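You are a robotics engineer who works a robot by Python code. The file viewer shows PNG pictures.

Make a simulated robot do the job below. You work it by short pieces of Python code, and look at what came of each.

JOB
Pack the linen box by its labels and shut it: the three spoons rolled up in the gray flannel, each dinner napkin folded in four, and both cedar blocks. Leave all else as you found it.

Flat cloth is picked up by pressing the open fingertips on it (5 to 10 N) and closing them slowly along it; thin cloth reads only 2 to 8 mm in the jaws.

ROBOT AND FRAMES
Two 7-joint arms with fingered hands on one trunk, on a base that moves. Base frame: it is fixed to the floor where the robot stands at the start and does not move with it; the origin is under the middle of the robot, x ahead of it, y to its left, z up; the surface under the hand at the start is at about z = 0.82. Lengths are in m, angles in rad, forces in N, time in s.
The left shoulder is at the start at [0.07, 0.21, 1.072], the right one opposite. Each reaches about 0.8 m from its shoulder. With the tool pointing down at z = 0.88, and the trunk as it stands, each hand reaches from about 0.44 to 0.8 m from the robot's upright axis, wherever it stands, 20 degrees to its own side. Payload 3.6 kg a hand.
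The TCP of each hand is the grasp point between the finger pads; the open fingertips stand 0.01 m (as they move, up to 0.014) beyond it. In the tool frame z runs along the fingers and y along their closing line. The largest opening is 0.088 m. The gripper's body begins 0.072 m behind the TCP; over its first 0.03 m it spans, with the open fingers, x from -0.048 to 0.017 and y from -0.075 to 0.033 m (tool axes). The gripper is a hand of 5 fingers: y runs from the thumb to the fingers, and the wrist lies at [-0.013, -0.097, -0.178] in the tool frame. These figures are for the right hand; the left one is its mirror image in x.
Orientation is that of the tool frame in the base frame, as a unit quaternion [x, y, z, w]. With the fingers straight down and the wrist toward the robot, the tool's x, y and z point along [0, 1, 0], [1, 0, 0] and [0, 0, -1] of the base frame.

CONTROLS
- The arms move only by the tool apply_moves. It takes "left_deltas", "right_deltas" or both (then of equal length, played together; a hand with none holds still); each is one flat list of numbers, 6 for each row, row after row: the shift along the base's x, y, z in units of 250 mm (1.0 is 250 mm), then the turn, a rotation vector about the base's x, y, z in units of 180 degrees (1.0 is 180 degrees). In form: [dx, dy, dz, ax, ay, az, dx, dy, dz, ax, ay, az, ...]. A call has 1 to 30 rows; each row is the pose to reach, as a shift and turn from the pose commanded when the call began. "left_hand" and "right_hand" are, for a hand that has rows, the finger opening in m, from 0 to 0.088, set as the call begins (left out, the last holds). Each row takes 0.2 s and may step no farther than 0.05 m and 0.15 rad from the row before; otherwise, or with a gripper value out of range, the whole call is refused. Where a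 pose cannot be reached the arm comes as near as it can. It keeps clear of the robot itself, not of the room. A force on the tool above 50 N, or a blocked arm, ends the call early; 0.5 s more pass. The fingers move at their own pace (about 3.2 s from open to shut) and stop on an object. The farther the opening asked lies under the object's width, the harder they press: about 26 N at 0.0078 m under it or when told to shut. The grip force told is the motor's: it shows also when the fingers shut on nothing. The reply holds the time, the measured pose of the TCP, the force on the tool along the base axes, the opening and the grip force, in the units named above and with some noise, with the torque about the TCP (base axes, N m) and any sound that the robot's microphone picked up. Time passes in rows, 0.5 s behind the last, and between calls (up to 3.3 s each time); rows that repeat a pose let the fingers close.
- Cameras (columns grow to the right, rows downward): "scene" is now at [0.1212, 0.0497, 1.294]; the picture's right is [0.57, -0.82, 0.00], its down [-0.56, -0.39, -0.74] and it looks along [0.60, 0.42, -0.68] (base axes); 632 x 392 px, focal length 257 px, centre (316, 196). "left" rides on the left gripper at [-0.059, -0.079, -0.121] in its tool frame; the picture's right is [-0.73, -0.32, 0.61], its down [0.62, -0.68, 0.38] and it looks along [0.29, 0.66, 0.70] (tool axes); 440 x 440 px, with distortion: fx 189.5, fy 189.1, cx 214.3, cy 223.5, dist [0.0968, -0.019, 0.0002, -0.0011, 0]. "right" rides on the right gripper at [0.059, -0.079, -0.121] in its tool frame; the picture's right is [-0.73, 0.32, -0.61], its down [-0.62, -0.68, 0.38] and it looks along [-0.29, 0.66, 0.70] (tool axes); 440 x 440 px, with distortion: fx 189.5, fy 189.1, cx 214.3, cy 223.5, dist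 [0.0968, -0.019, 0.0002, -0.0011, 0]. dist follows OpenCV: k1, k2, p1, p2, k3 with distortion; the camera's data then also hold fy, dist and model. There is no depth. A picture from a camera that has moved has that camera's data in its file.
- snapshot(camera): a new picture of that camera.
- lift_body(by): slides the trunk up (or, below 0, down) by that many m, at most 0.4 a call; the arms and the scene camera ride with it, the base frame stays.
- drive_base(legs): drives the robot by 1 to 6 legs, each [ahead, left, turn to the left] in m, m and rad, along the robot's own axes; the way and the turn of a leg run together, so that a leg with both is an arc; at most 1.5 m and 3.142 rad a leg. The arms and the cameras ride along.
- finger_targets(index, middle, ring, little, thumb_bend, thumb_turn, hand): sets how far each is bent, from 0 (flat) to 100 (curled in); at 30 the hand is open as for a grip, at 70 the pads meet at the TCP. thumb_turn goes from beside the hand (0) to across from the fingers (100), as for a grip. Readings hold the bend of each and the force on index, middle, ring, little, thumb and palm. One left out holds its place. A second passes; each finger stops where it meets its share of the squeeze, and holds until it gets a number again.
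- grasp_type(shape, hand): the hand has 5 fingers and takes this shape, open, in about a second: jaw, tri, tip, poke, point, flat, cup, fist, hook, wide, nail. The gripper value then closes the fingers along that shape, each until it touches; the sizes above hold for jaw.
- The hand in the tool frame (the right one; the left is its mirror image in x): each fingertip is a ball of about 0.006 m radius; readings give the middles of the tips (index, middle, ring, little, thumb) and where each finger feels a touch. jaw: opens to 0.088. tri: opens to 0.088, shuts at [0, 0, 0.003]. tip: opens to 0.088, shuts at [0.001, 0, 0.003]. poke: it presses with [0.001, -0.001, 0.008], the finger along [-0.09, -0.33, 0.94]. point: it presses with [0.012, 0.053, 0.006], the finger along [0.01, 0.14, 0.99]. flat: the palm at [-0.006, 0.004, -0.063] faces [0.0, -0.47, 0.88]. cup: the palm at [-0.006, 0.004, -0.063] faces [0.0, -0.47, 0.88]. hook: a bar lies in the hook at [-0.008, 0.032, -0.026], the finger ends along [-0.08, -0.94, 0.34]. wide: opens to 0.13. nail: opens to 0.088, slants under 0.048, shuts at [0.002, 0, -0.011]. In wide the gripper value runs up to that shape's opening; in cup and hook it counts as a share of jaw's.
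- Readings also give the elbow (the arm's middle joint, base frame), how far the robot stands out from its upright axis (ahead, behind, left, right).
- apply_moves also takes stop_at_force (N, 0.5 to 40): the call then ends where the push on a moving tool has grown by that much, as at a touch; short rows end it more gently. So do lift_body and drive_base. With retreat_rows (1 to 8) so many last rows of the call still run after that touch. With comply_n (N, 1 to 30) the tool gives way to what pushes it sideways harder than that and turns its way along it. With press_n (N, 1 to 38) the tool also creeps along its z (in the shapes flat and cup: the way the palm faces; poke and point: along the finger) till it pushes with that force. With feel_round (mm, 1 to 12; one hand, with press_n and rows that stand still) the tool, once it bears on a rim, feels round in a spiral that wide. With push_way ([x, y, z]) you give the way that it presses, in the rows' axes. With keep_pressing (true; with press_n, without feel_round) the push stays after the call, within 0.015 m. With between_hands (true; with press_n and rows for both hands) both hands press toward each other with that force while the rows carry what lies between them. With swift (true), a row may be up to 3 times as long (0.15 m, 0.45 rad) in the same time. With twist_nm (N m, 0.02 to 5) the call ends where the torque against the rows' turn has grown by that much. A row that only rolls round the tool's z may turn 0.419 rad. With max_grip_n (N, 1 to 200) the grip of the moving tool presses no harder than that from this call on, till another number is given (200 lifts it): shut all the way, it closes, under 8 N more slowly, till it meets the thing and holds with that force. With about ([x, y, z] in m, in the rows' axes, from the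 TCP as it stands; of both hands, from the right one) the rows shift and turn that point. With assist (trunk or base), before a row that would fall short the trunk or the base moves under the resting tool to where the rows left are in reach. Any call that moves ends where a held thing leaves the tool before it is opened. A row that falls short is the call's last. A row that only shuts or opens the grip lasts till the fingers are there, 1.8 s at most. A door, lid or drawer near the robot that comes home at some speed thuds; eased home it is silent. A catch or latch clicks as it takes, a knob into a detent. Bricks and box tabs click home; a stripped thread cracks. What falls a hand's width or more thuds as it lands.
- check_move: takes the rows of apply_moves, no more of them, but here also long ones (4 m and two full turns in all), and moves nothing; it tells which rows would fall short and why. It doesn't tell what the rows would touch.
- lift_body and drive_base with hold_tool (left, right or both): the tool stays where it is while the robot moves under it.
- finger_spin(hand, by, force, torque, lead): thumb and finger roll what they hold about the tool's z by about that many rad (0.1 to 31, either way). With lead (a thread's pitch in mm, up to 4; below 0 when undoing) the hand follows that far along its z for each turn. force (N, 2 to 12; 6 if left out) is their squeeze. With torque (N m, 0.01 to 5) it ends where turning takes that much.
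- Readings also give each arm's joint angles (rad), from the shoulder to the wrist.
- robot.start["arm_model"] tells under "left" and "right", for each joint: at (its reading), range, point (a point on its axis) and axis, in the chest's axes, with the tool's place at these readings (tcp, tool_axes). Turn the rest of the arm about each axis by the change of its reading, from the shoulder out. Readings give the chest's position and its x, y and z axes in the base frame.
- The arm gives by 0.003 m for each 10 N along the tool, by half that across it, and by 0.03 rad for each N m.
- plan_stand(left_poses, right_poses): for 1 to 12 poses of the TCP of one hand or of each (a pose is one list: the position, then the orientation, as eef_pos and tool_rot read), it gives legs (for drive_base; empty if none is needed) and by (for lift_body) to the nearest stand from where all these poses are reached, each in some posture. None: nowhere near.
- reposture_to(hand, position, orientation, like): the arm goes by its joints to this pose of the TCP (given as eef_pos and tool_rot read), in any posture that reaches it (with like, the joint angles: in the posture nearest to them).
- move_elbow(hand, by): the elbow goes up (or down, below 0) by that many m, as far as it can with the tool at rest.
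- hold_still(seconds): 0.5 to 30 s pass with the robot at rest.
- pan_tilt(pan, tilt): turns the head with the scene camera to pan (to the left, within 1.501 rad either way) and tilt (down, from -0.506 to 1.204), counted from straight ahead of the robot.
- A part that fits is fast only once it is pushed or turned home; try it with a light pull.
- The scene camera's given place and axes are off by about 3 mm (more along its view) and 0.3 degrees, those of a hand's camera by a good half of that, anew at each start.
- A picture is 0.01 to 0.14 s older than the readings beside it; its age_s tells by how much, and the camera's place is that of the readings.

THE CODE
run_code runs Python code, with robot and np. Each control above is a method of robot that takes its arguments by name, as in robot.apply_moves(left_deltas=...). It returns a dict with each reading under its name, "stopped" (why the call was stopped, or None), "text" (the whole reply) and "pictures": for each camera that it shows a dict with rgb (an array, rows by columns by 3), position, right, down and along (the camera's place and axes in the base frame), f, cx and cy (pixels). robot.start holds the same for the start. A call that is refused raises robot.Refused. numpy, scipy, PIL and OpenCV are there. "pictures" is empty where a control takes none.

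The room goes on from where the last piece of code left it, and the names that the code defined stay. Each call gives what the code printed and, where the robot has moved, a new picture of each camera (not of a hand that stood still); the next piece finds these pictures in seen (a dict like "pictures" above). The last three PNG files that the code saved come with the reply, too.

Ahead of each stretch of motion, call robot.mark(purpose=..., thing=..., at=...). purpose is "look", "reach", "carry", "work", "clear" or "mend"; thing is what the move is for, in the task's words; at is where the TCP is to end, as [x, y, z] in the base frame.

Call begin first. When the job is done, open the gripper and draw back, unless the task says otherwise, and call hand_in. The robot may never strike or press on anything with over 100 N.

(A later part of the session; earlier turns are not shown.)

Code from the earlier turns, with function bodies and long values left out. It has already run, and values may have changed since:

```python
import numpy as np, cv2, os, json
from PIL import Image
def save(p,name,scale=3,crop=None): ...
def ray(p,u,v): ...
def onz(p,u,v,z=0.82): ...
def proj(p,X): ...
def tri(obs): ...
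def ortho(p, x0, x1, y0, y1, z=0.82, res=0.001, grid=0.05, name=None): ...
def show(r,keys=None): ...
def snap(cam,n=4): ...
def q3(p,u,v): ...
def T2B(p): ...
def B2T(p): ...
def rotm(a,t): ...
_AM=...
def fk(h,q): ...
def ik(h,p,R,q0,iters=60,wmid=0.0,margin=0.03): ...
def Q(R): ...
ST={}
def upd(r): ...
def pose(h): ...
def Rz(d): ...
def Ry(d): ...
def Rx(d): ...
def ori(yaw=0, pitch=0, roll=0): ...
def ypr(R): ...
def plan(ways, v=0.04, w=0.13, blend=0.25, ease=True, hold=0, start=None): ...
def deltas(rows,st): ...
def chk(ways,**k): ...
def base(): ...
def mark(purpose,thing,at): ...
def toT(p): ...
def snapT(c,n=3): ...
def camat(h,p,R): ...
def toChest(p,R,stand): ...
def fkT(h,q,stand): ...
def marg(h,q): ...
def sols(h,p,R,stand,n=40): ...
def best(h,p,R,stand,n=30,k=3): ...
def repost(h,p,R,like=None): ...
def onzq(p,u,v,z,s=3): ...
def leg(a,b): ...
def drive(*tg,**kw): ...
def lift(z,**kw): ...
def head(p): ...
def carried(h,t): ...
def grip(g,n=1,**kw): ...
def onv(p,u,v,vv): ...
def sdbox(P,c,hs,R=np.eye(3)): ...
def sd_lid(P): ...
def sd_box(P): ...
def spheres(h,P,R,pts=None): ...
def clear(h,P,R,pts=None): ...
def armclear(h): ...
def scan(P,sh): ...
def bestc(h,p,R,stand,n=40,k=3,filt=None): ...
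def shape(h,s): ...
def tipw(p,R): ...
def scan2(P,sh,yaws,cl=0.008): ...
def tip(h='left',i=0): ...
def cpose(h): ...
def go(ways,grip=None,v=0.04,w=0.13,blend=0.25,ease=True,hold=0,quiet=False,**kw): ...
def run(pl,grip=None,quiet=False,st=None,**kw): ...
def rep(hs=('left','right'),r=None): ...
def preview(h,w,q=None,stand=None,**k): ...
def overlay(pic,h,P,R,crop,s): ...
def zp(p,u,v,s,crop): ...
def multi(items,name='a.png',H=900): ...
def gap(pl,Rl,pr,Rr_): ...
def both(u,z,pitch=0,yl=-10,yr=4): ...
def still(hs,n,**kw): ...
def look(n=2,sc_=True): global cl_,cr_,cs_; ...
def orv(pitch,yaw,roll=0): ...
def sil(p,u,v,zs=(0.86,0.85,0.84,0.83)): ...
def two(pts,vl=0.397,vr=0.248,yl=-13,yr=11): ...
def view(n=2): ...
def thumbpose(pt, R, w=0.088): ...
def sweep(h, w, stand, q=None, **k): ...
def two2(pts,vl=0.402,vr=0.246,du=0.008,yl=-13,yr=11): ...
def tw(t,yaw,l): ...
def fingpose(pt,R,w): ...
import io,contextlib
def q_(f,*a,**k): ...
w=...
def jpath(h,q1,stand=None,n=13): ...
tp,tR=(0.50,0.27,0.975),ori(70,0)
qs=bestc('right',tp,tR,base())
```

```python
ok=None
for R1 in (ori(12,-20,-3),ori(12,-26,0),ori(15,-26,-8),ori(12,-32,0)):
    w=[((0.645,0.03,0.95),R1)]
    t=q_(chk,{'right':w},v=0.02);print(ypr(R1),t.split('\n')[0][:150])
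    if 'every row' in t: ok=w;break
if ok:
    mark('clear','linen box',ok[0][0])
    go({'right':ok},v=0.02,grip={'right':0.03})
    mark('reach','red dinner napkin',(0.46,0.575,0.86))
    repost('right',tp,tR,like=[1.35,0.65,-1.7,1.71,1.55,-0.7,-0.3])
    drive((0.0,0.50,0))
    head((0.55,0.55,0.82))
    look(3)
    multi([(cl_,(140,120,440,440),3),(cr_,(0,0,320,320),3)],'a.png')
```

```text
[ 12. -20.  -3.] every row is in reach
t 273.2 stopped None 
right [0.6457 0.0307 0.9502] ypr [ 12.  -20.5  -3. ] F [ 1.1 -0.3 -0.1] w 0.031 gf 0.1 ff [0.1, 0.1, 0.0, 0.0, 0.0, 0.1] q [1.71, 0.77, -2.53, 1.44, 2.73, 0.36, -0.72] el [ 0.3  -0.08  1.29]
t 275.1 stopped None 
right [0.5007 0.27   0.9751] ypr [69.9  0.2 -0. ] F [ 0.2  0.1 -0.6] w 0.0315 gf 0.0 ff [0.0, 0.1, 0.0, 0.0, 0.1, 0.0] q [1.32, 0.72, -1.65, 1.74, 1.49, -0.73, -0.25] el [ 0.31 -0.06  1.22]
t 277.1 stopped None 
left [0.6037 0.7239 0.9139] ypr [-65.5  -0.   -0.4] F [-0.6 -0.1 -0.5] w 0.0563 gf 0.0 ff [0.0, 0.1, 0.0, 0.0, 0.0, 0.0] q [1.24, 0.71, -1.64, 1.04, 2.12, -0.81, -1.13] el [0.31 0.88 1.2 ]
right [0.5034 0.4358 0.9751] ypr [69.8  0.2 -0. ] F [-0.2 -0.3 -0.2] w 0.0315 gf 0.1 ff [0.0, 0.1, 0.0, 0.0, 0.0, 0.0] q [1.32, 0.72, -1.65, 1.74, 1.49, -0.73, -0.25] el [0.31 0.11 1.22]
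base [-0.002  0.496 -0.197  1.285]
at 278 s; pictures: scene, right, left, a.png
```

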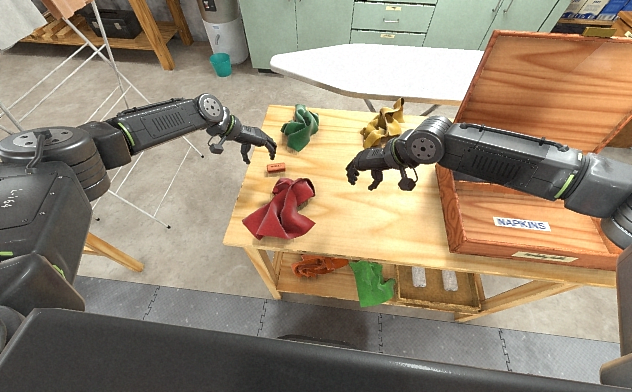

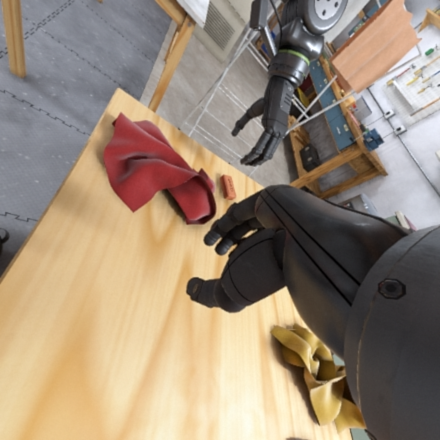

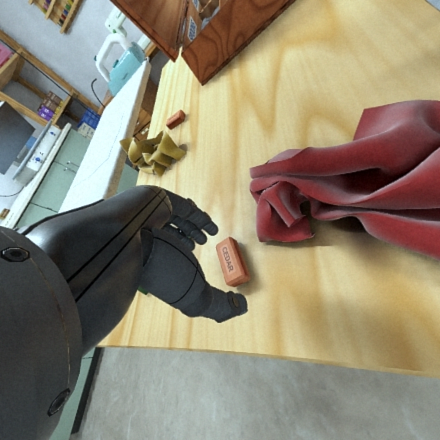

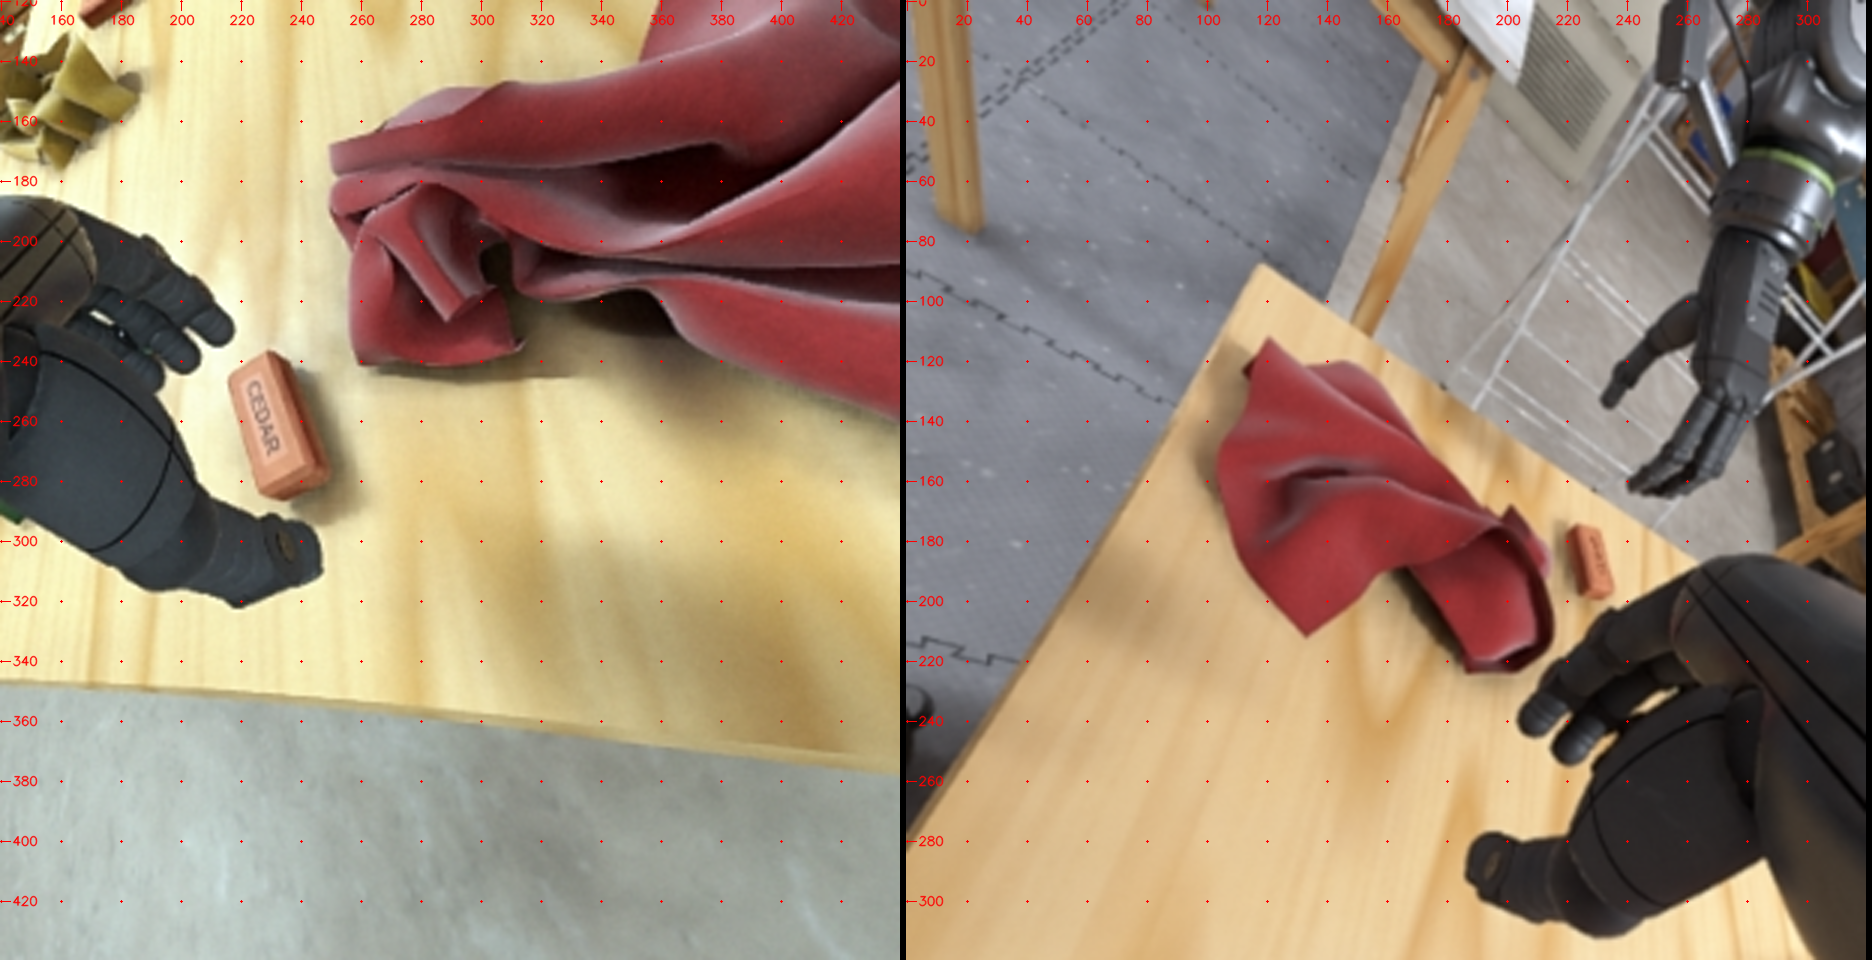

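```python
look(5)
multi([(cs_,(235,165,335,250),9),(cl_,(330,80,440,200),6)],'a.png')
multi([(cs_,(270,90,420,160),6),(cs_,(280,245,440,315),6)],'b.png')
print(tri([(cr_,133,212),(cl_,364,109)]),onz(cr_,133,212,0.822),onz(cl_,364,109,0.822))
Image.fromarray(np.hstack([ortho(cr_,0.37,0.65,0.5,0.8,z=0.823,res=0.0004,grid=0.02),ortho(cs_,0.37,0.65,0.5,0.8,z=0.823,res=0.0004,grid=0.02)])).save('c.png')
```

```text
(array([0.466 , 0.5432, 0.8206]), [0.0013586850496489216, 0.001358685049648815]) [0.4645 0.5427 0.822 ] [0.4677 0.5444 0.822 ]
at 278 s; pictures: a.png, b.png, c.png
```

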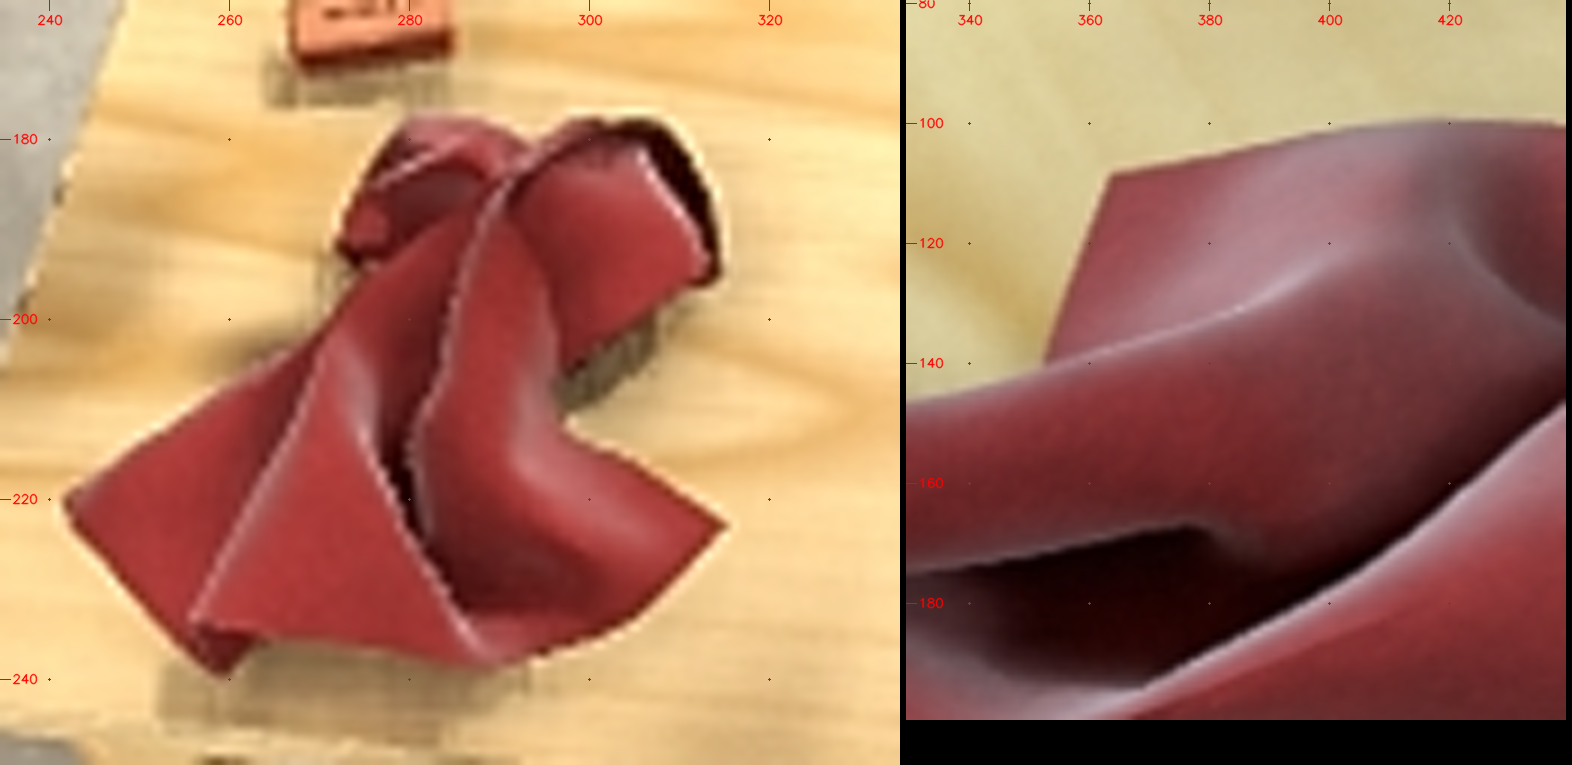

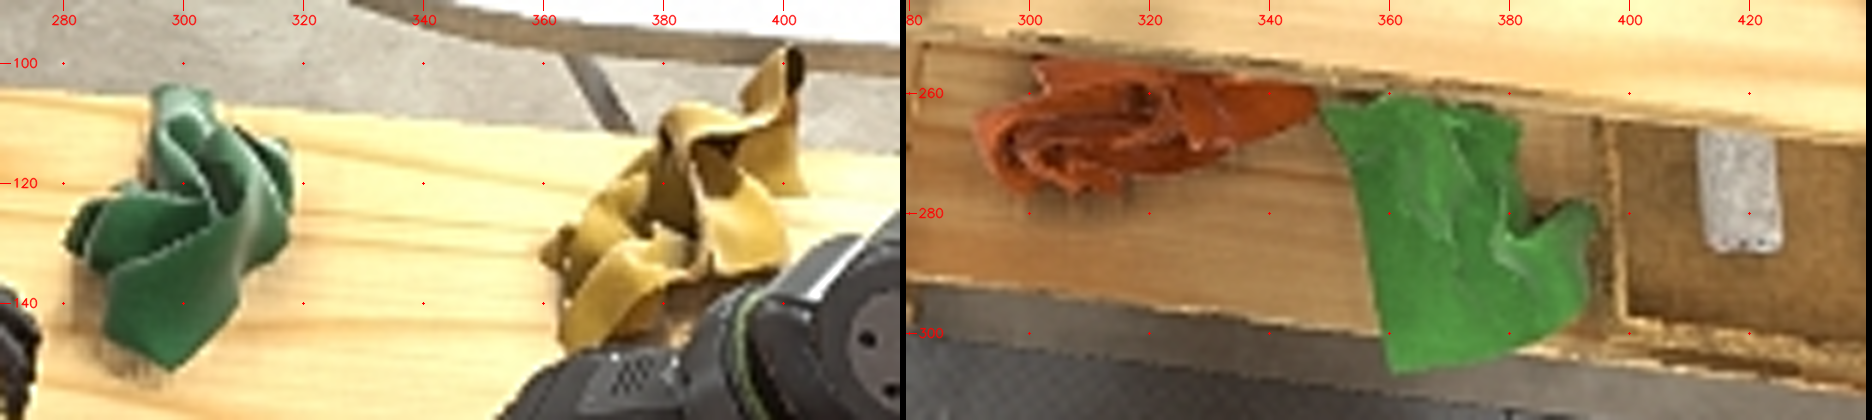

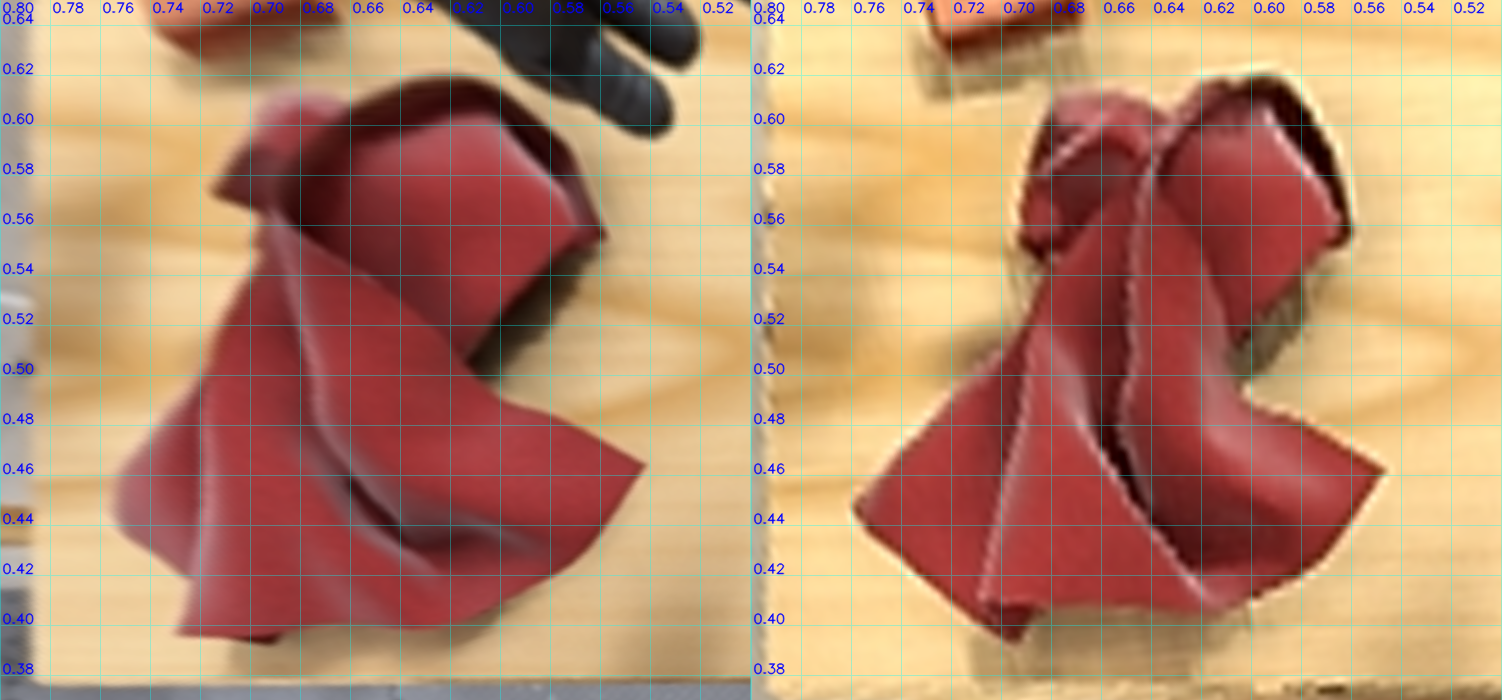

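```python
def pinch(hs_,f=7,g=20):
    hs_=[hs_] if isinstance(hs_,str) else list(hs_)
    for k in range(3):
        r=still(hs_,4 if k==0 else 2,press_n=f,quiet=True)
        if all(B2T(ST[h+'_ft_force'])[2]>f*0.55 for h in hs_): break
    rep(hs_,r)
    return still(hs_,4,grip={h:0 for h in hs_},press_n=f,max_grip_n=g)
pA=np.array([0.458,0.5728,0.8325]);RA=ori(100,0)
W={'right':[(pA+[0.008,-0.03,0.06],ori(95,0)),(pA+[0,0,0.02],RA),(pA,RA)],'left':[((0.50,0.76,0.925),ori(-45,0)),((0.46,0.765,0.925),ori(-35,0)),((0.45,0.765,0.925),ori(-33,0))]}
P=plan(W,v=[0.035,0.02,0.009]);print([round(gap(*a,*b),3) for a,b in zip(P['left'],P['right'])]);t=chk(W,v=0.02)
if 'every row' in t:
    mark('reach','corner of the red dinner napkin',pA)
    r=go(W,grip={'right':0.03,'left':0.03},v=[0.035,0.02,0.009],blend=0.15)
    mark('work','corner of the red dinner napkin',pA)
    r=pinch('right')
    look(2);multi([(cl_,(140,120,440,440),3),(cr_,(60,60,380,380),3)],'a.png')
```

```text
[np.float64(0.224), np.float64(0.198), np.float64(0.175), np.float64(0.155), np.float64(0.142), np.float64(0.135), np.float64(0.129), np.float64(0.129), np.float64(0.132), np.float64(0.134)]
every row is in reach
left fingertips at the last pose, as now bent (base frame): [[0.388, 0.792, 0.922], [0.395, 0.806, 0.922], [0.401, 0.817, 0.925], [0.407, 0.827, 0.935], [0.329, 0.827, 0.922]]
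right fingertips at the last pose, as now bent (base frame): [[0.379, 0.64, 0.83], [0.392, 0.644, 0.83], [0.406, 0.649, 0.833], [0.418, 0.653, 0.843], [0.396, 0.6, 0.83]]
t 280.7 stopped None 
right [0.4573 0.5732 0.8324] ypr [100.1   0.1   0.1] F [0.1 0.5 0.1] w 0.0315 gf 0.0 ff [0.1, 0.1, 0.0, 0.0, 0.1, 0.0] q [1.03, 0.19, -1.65, 1.16, 1.71, -0.77, -1.0] el [0.33 0.26 1.12]
left [0.45   0.7659 0.9257] ypr [-32.9   0.1  -0.1] F [ 0.5 -0.1 -0.4] w 0.0289 gf 0.1 ff [0.0, 0.1, 0.0, 0.0, 0.0, 0.0] q [1.32, 1.29, -1.9, 2.0, 0.92, -0.48, 0.48] el [0.18 0.99 1.24]
t 282.2 stopped None 
right [0.4571 0.5746 0.8309] ypr [100.1   0.1   0. ] F [-0.2 -0.9 10.1] w 0.0276 gf 0.1 ff [0.0, 0.0, 0.0, 0.0, 0.1, 0.0] q [1.03, 0.18, -1.65, 1.15, 1.71, -0.77, -1.02] el [0.33 0.26 1.12]
t 285.1 stopped None 
right [0.4578 0.5738 0.8299] ypr [100.1   0.    0. ] F [ 0.  -0.8  5.9] w 0.0 gf 20.2 ff [0.1, 0.1, 0.0, 0.0, 0.0, 0.0] q [1.03, 0.18, -1.64, 1.14, 1.71, -0.77, -1.02] el [0.33 0.26 1.12]
at 285 s; pictures: scene, right, left, a.png
```

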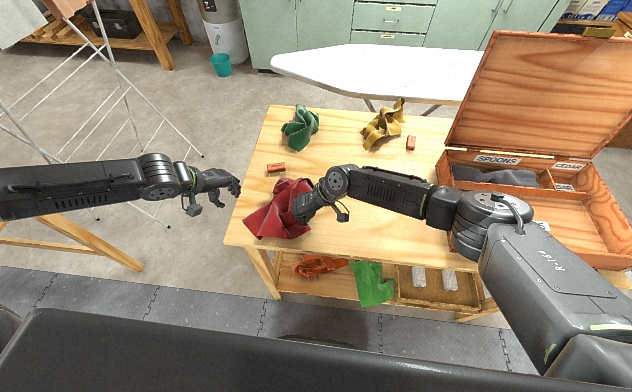

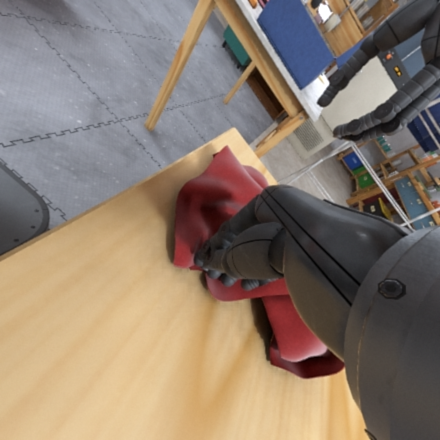

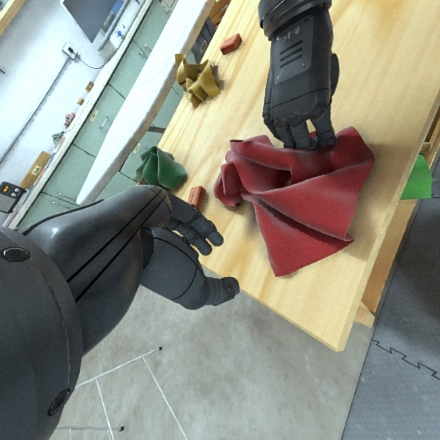

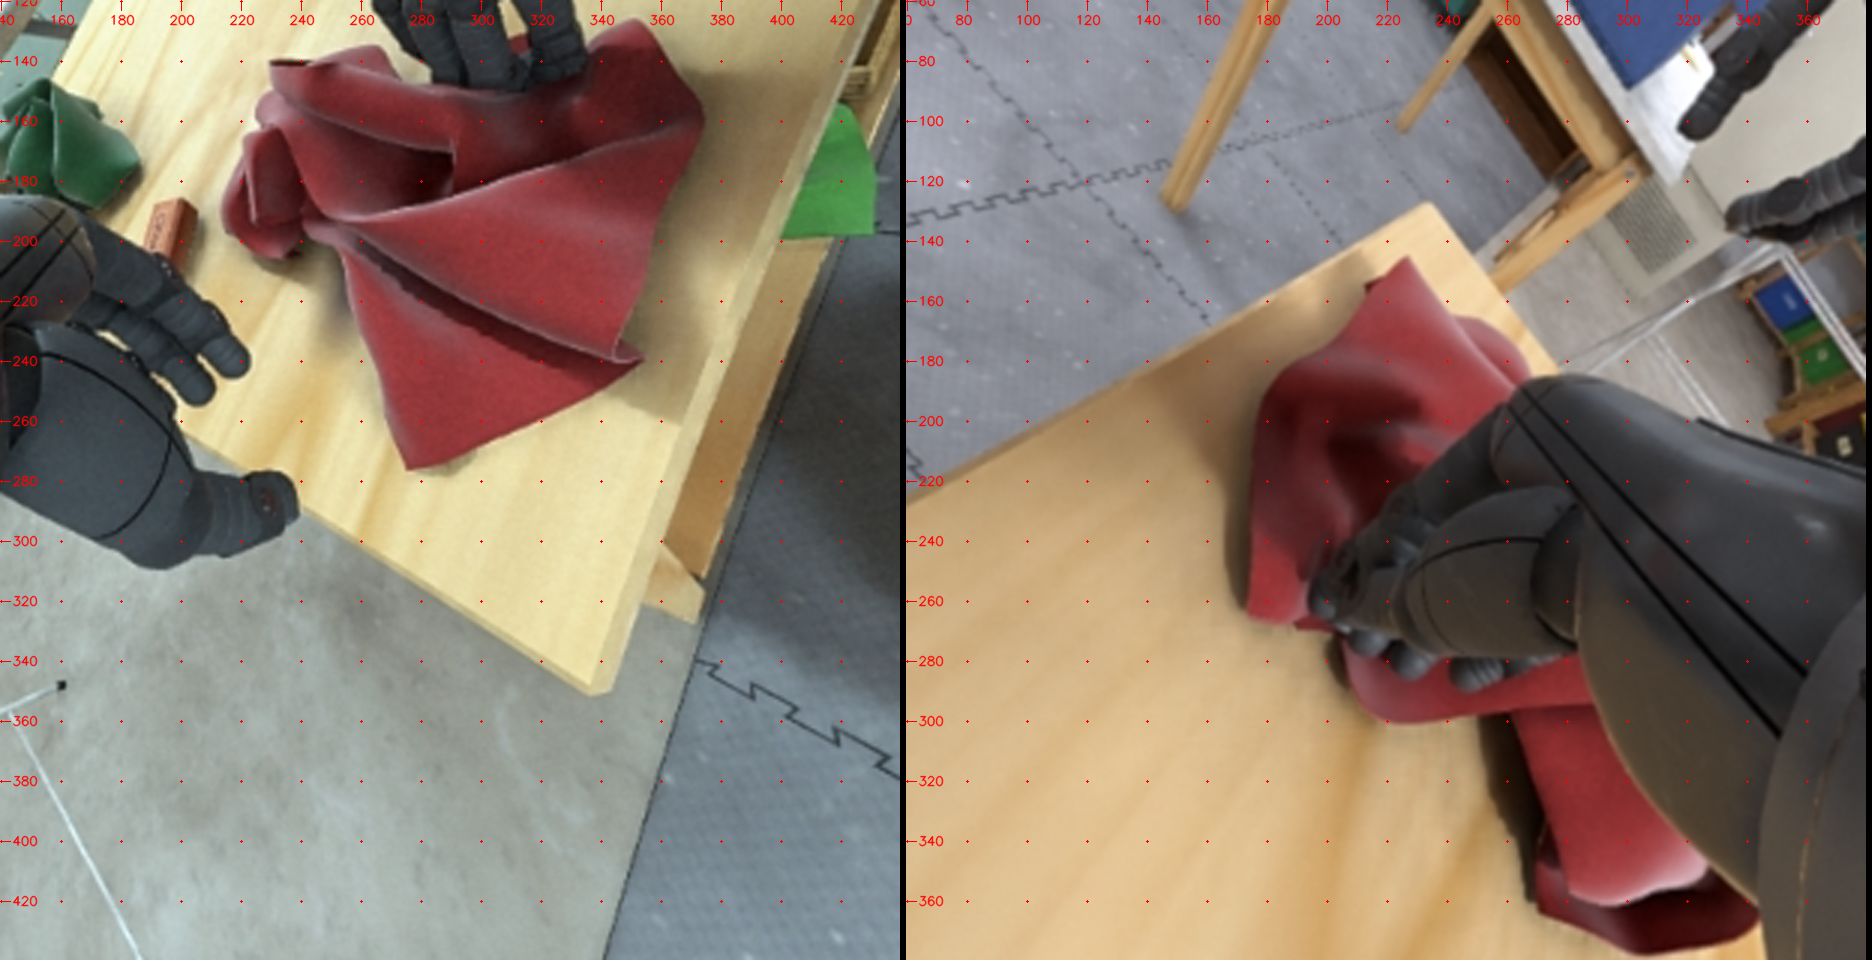

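```python
print(tri([(cl_,275,276),(cs_,241.5,220.3)]))
B=onz(cl_,275,276,0.823);e1=onz(cl_,353,240,0.823);e2=onz(cl_,262,235,0.826)
d=(e1-B)[:2]/np.linalg.norm((e1-B)[:2])+(e2-B)[:2]/np.linalg.norm((e2-B)[:2]);d/=np.linalg.norm(d);print(B,e1,e2,d,np.degrees(np.arctan2(d[1],d[0])))
Image.fromarray(ortho(cl_,0.37,0.65,0.5,0.8,z=0.823,res=0.0004,grid=0.02)).save('c.png')
```

```text
(array([0.4446, 0.7578, 0.8283]), [0.002179253321560632, 0.0021792533215605984])
[0.4494 0.7575 0.823 ] [0.3942 0.6925 0.823 ] [0.485  0.7163 0.826 ] [ 0.0054 -1.    ] -89.69225468412893
at 285 s; pictures: c.png
```

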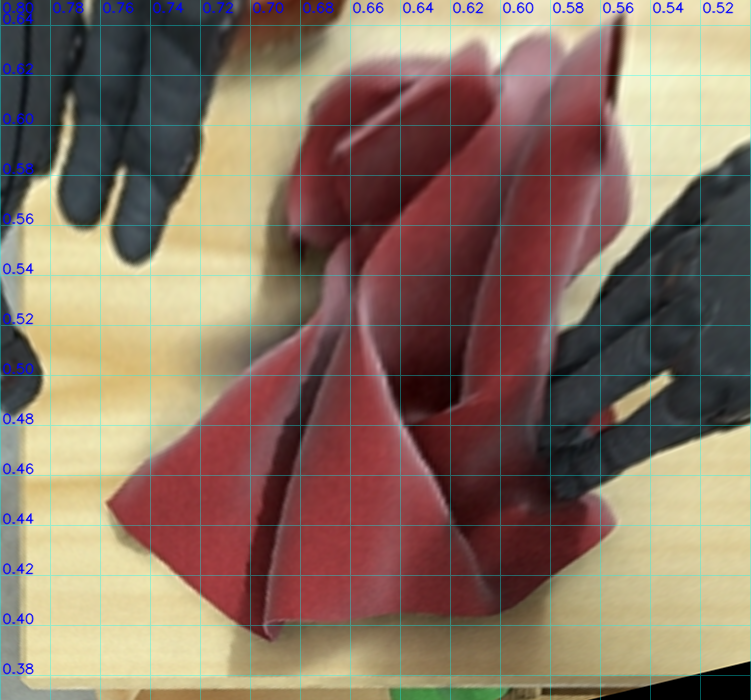

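```python
pB=np.array([0.4495,0.7265,0.8325]);RB=ori(-86,0)
W={'left':[(pB+[0,0.008,0.045],ori(-78,0)),(pB+[0,0,0.018],RB),(pB,RB)]}
print(gap(pB,RB,*pose('right')));t=chk(W,v=0.02)
if 'every row' in t:
    mark('reach','corner of the red dinner napkin',pB)
    r=go(W,v=[0.03,0.016,0.009],blend=0.15)
    mark('work','corner of the red dinner napkin',pB)
    r=pinch('left')
    look(2);multi([(cl_,(140,120,440,440),3),(cr_,(60,60,380,380),3)],'a.png')
```

```text
0.06553618049469948
every row is in reach
left fingertips at the last pose, as now bent (base frame): [[0.364, 0.751, 0.828], [0.377, 0.754, 0.829], [0.391, 0.755, 0.832], [0.404, 0.757, 0.842], [0.361, 0.794, 0.829]]
t 288.0 stopped None 
left [0.4491 0.7261 0.8322] ypr [-86.1  -0.2   0.1] F [-0.1  0.2  0.5] w 0.0289 gf 0.1 ff [0.0, 0.0, 0.1, 0.0, 0.0, 0.1] q [1.12, 0.94, -1.83, 1.47, 2.17, -0.65, -1.47] el [0.25 0.94 1.18]
t 289.1 stopped None 
left [0.4497 0.726  0.8304] ypr [-86.1  -0.2   0.2] F [-1.9  0.9  8.6] w 0.0296 gf 0.1 ff [0.1, 0.0, 0.0, 0.0, 0.0, 0.0] q [1.11, 0.93, -1.82, 1.45, 2.17, -0.66, -1.48] el [0.25 0.94 1.18]
t 291.8 stopped None 
left [0.4502 0.7262 0.8311] ypr [-85.9  -0.3   0.3] F [-0.1 -0.1  7.9] w 0.0 gf 19.7 ff [0.0, 0.1, 0.1, 0.1, 0.1, 0.0] q [1.11, 0.94, -1.82, 1.46, 2.17, -0.66, -1.48] el [0.25 0.94 1.18]
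at 292 s; pictures: scene, left, a.png
```

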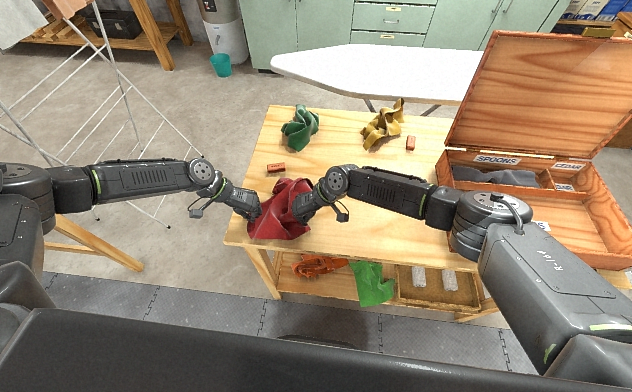

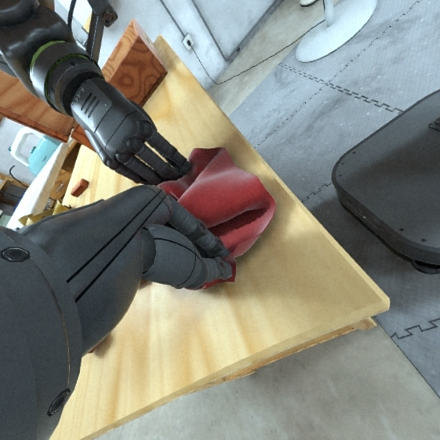

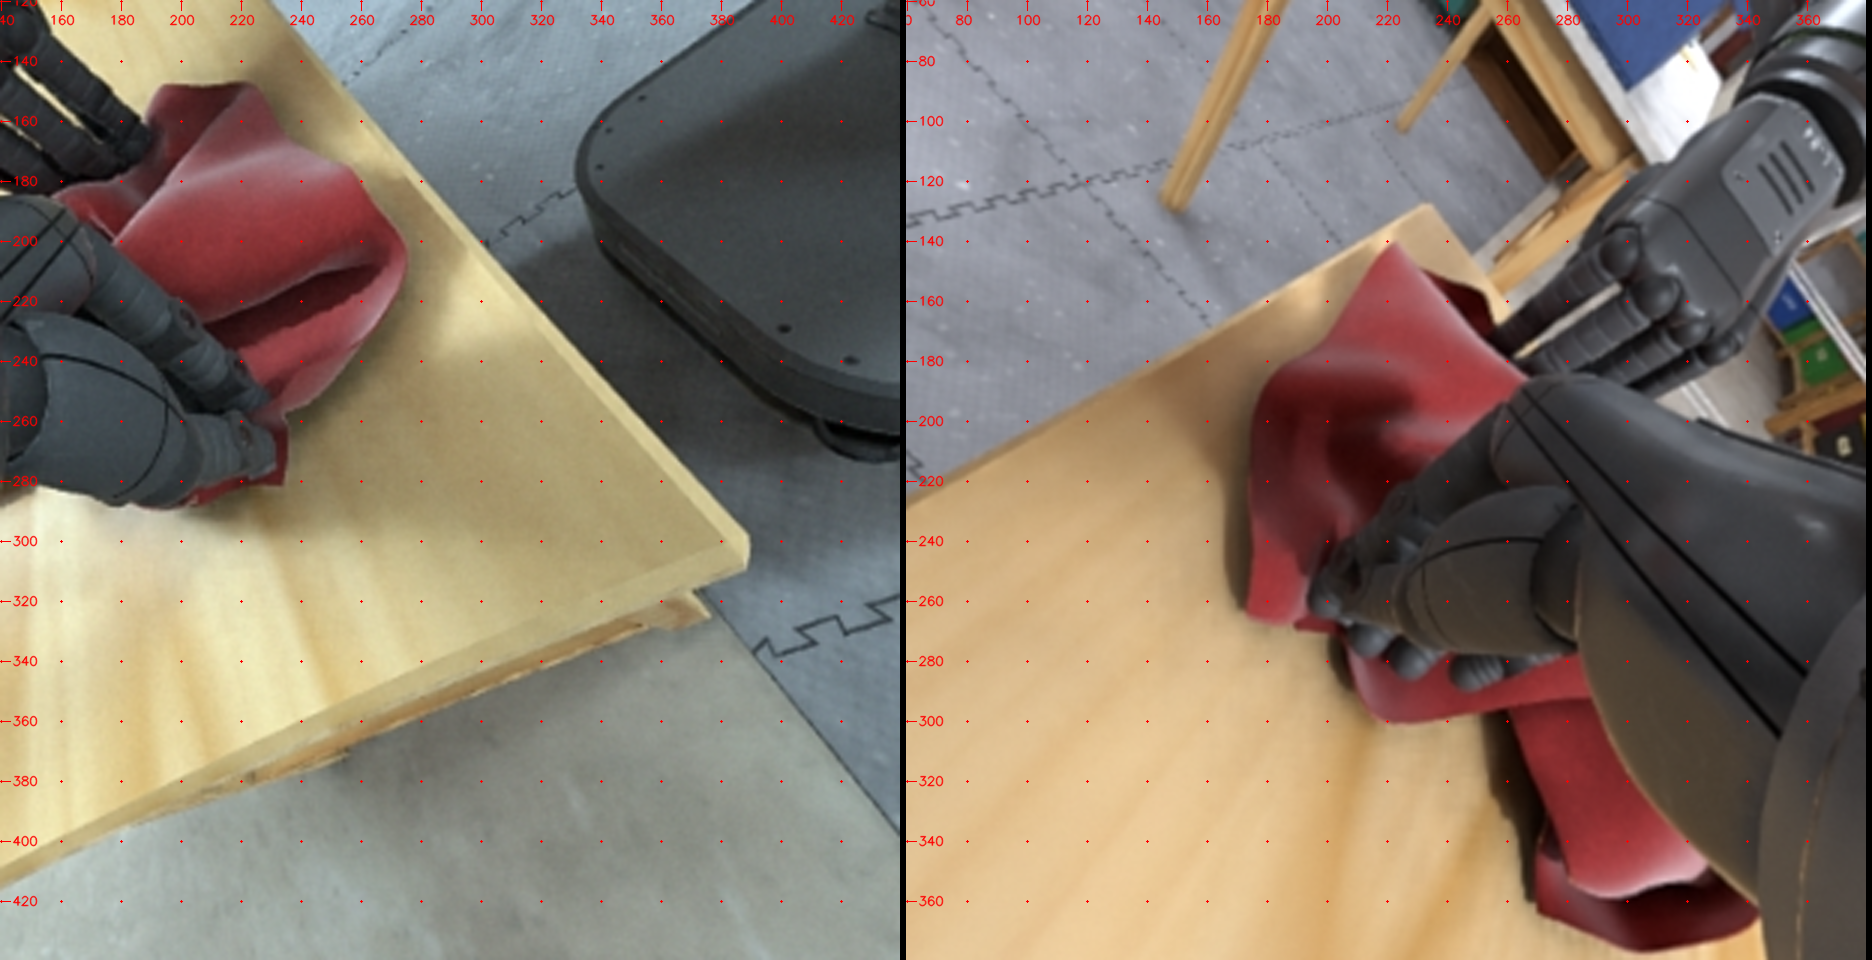

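```python
W={'right':[((0.457,0.56,0.87),ori(92,0)),((0.45,0.47,1.0),ori(65,0)),((0.44,0.385,1.17),ori(48,0))],
   'left':[((0.45,0.725,0.87),ori(-80,0)),((0.45,0.68,1.0),ori(-62,0)),((0.44,0.612,1.17),ori(-48,0))]}
t=chk(W,v=0.03)
if 'every row' in t:
    mark('work','red dinner napkin',(0.44,0.385,1.17))
    r=go(W,v=[0.015,0.028,0.028],w=0.1)
    look(2);save(cs_,'a.png',4,(200,60,440,280))
```

```text
every row is in reach
left fingertips at the last pose, as now bent (base frame): [[0.366, 0.652, 1.163], [0.375, 0.662, 1.163], [0.382, 0.676, 1.166], [0.391, 0.685, 1.178], [0.363, 0.664, 1.164]]
right fingertips at the last pose, as now bent (base frame): [[0.388, 0.434, 1.164], [0.4, 0.423, 1.164], [0.411, 0.416, 1.167], [0.423, 0.41, 1.177], [0.396, 0.433, 1.166]]
t 299.3 stopped None 
right [0.4408 0.3849 1.1695] ypr [47.9  0.1 -0.1] F [-0.4  0.3 -0.4] w 0.0 gf 2.7 ff [0.0, 0.0, 0.0, 0.0, 0.1, 0.0] q [1.64, 1.0, -1.42, 2.22, 1.47, -1.12, 0.43] el [0.26 0.04 1.3 ]
left [0.4405 0.6121 1.1697] ypr [-48.3   0.3  -0.1] F [ 0.5 -0.4 -0.4] w 0.0 gf 20.3 ff [0.0, 0.0, 0.0, 0.1, 0.0, 0.0] q [2.0, 1.0, -1.83, 2.22, 1.57, -0.92, 0.43] el [0.25 0.95 1.35]
at 300 s; pictures: scene, right, left, a.png
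```

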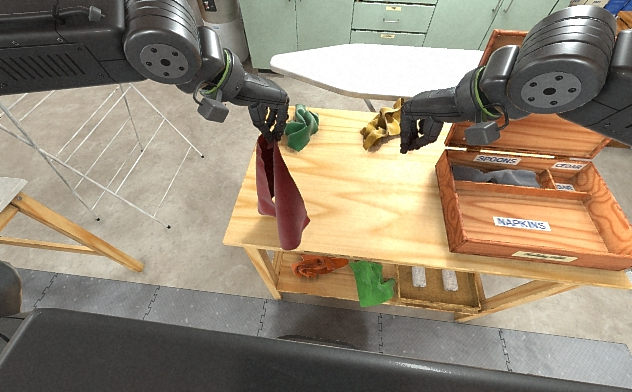

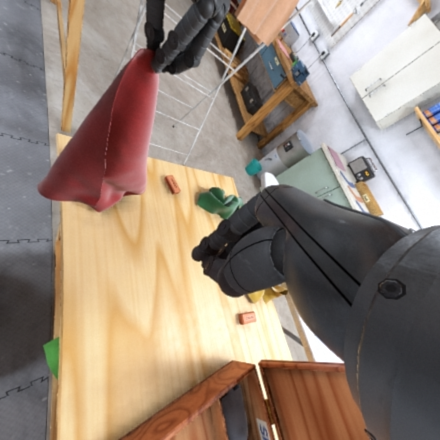

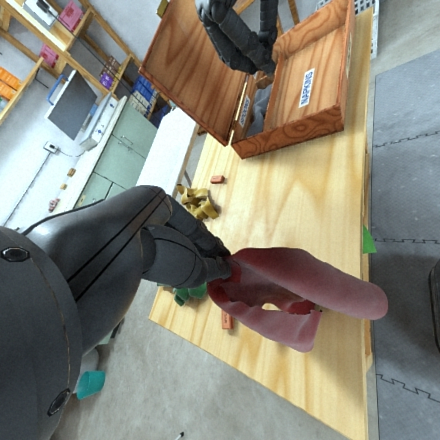

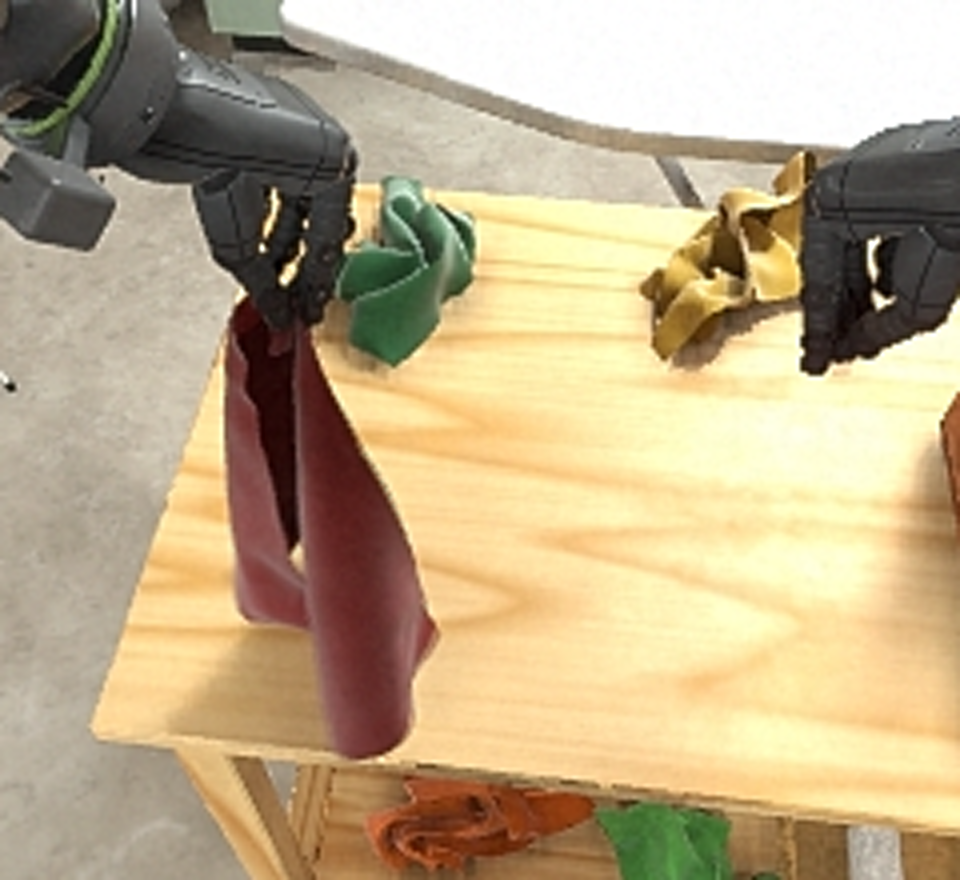

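```python
r=robot.hold_still(seconds=0.5);upd(r);rep();print(ST['right_fingertips'],ST['left_fingertips'])
look(4)
multi([(cs_,(235,115,335,265),6),(cr_,(20,30,200,230),4.5)],'a.png');multi([(cl_,(190,220,400,370),6)],'b.png')
```

```text
left [0.4404 0.6121 1.1696] ypr [-48.3   0.3  -0.1] F [ 0.4 -0.8 -0.1] w 0.0 gf 20.0 ff [0.1, 0.1, 0.1, 0.1, 0.1, 0.0] q [2.0, 1.0, -1.83, 2.22, 1.57, -0.92, 0.43] el [0.25 0.95 1.35]
right [0.4407 0.3849 1.1695] ypr [48.   0.1 -0.1] F [-0.2  0.3 -0.3] w 0.0 gf 3.1 ff [0.1, 0.1, 0.0, 0.0, 0.0, 0.1] q [1.64, 1.0, -1.42, 2.22, 1.47, -1.12, 0.43] el [0.26 0.04 1.3 ]
[[0.0089, 0.0021, 0.0046], [-0.01, -0.0017, 0.0018], [-0.023, 0.0024, -0.0002], [-0.036, 0.0042, -0.0099], [-0.0003, -0.0002, -0.0021]] [[-0.005, 0.0035, 0.0041], [0.0075, 0.003, 0.0033], [0.0232, -0.0008, 0.0016], [0.0352, 0.0006, -0.011], [0.0016, -0.0061, 0.0031]]
at 305 s; pictures: scene, a.png, b.png
```

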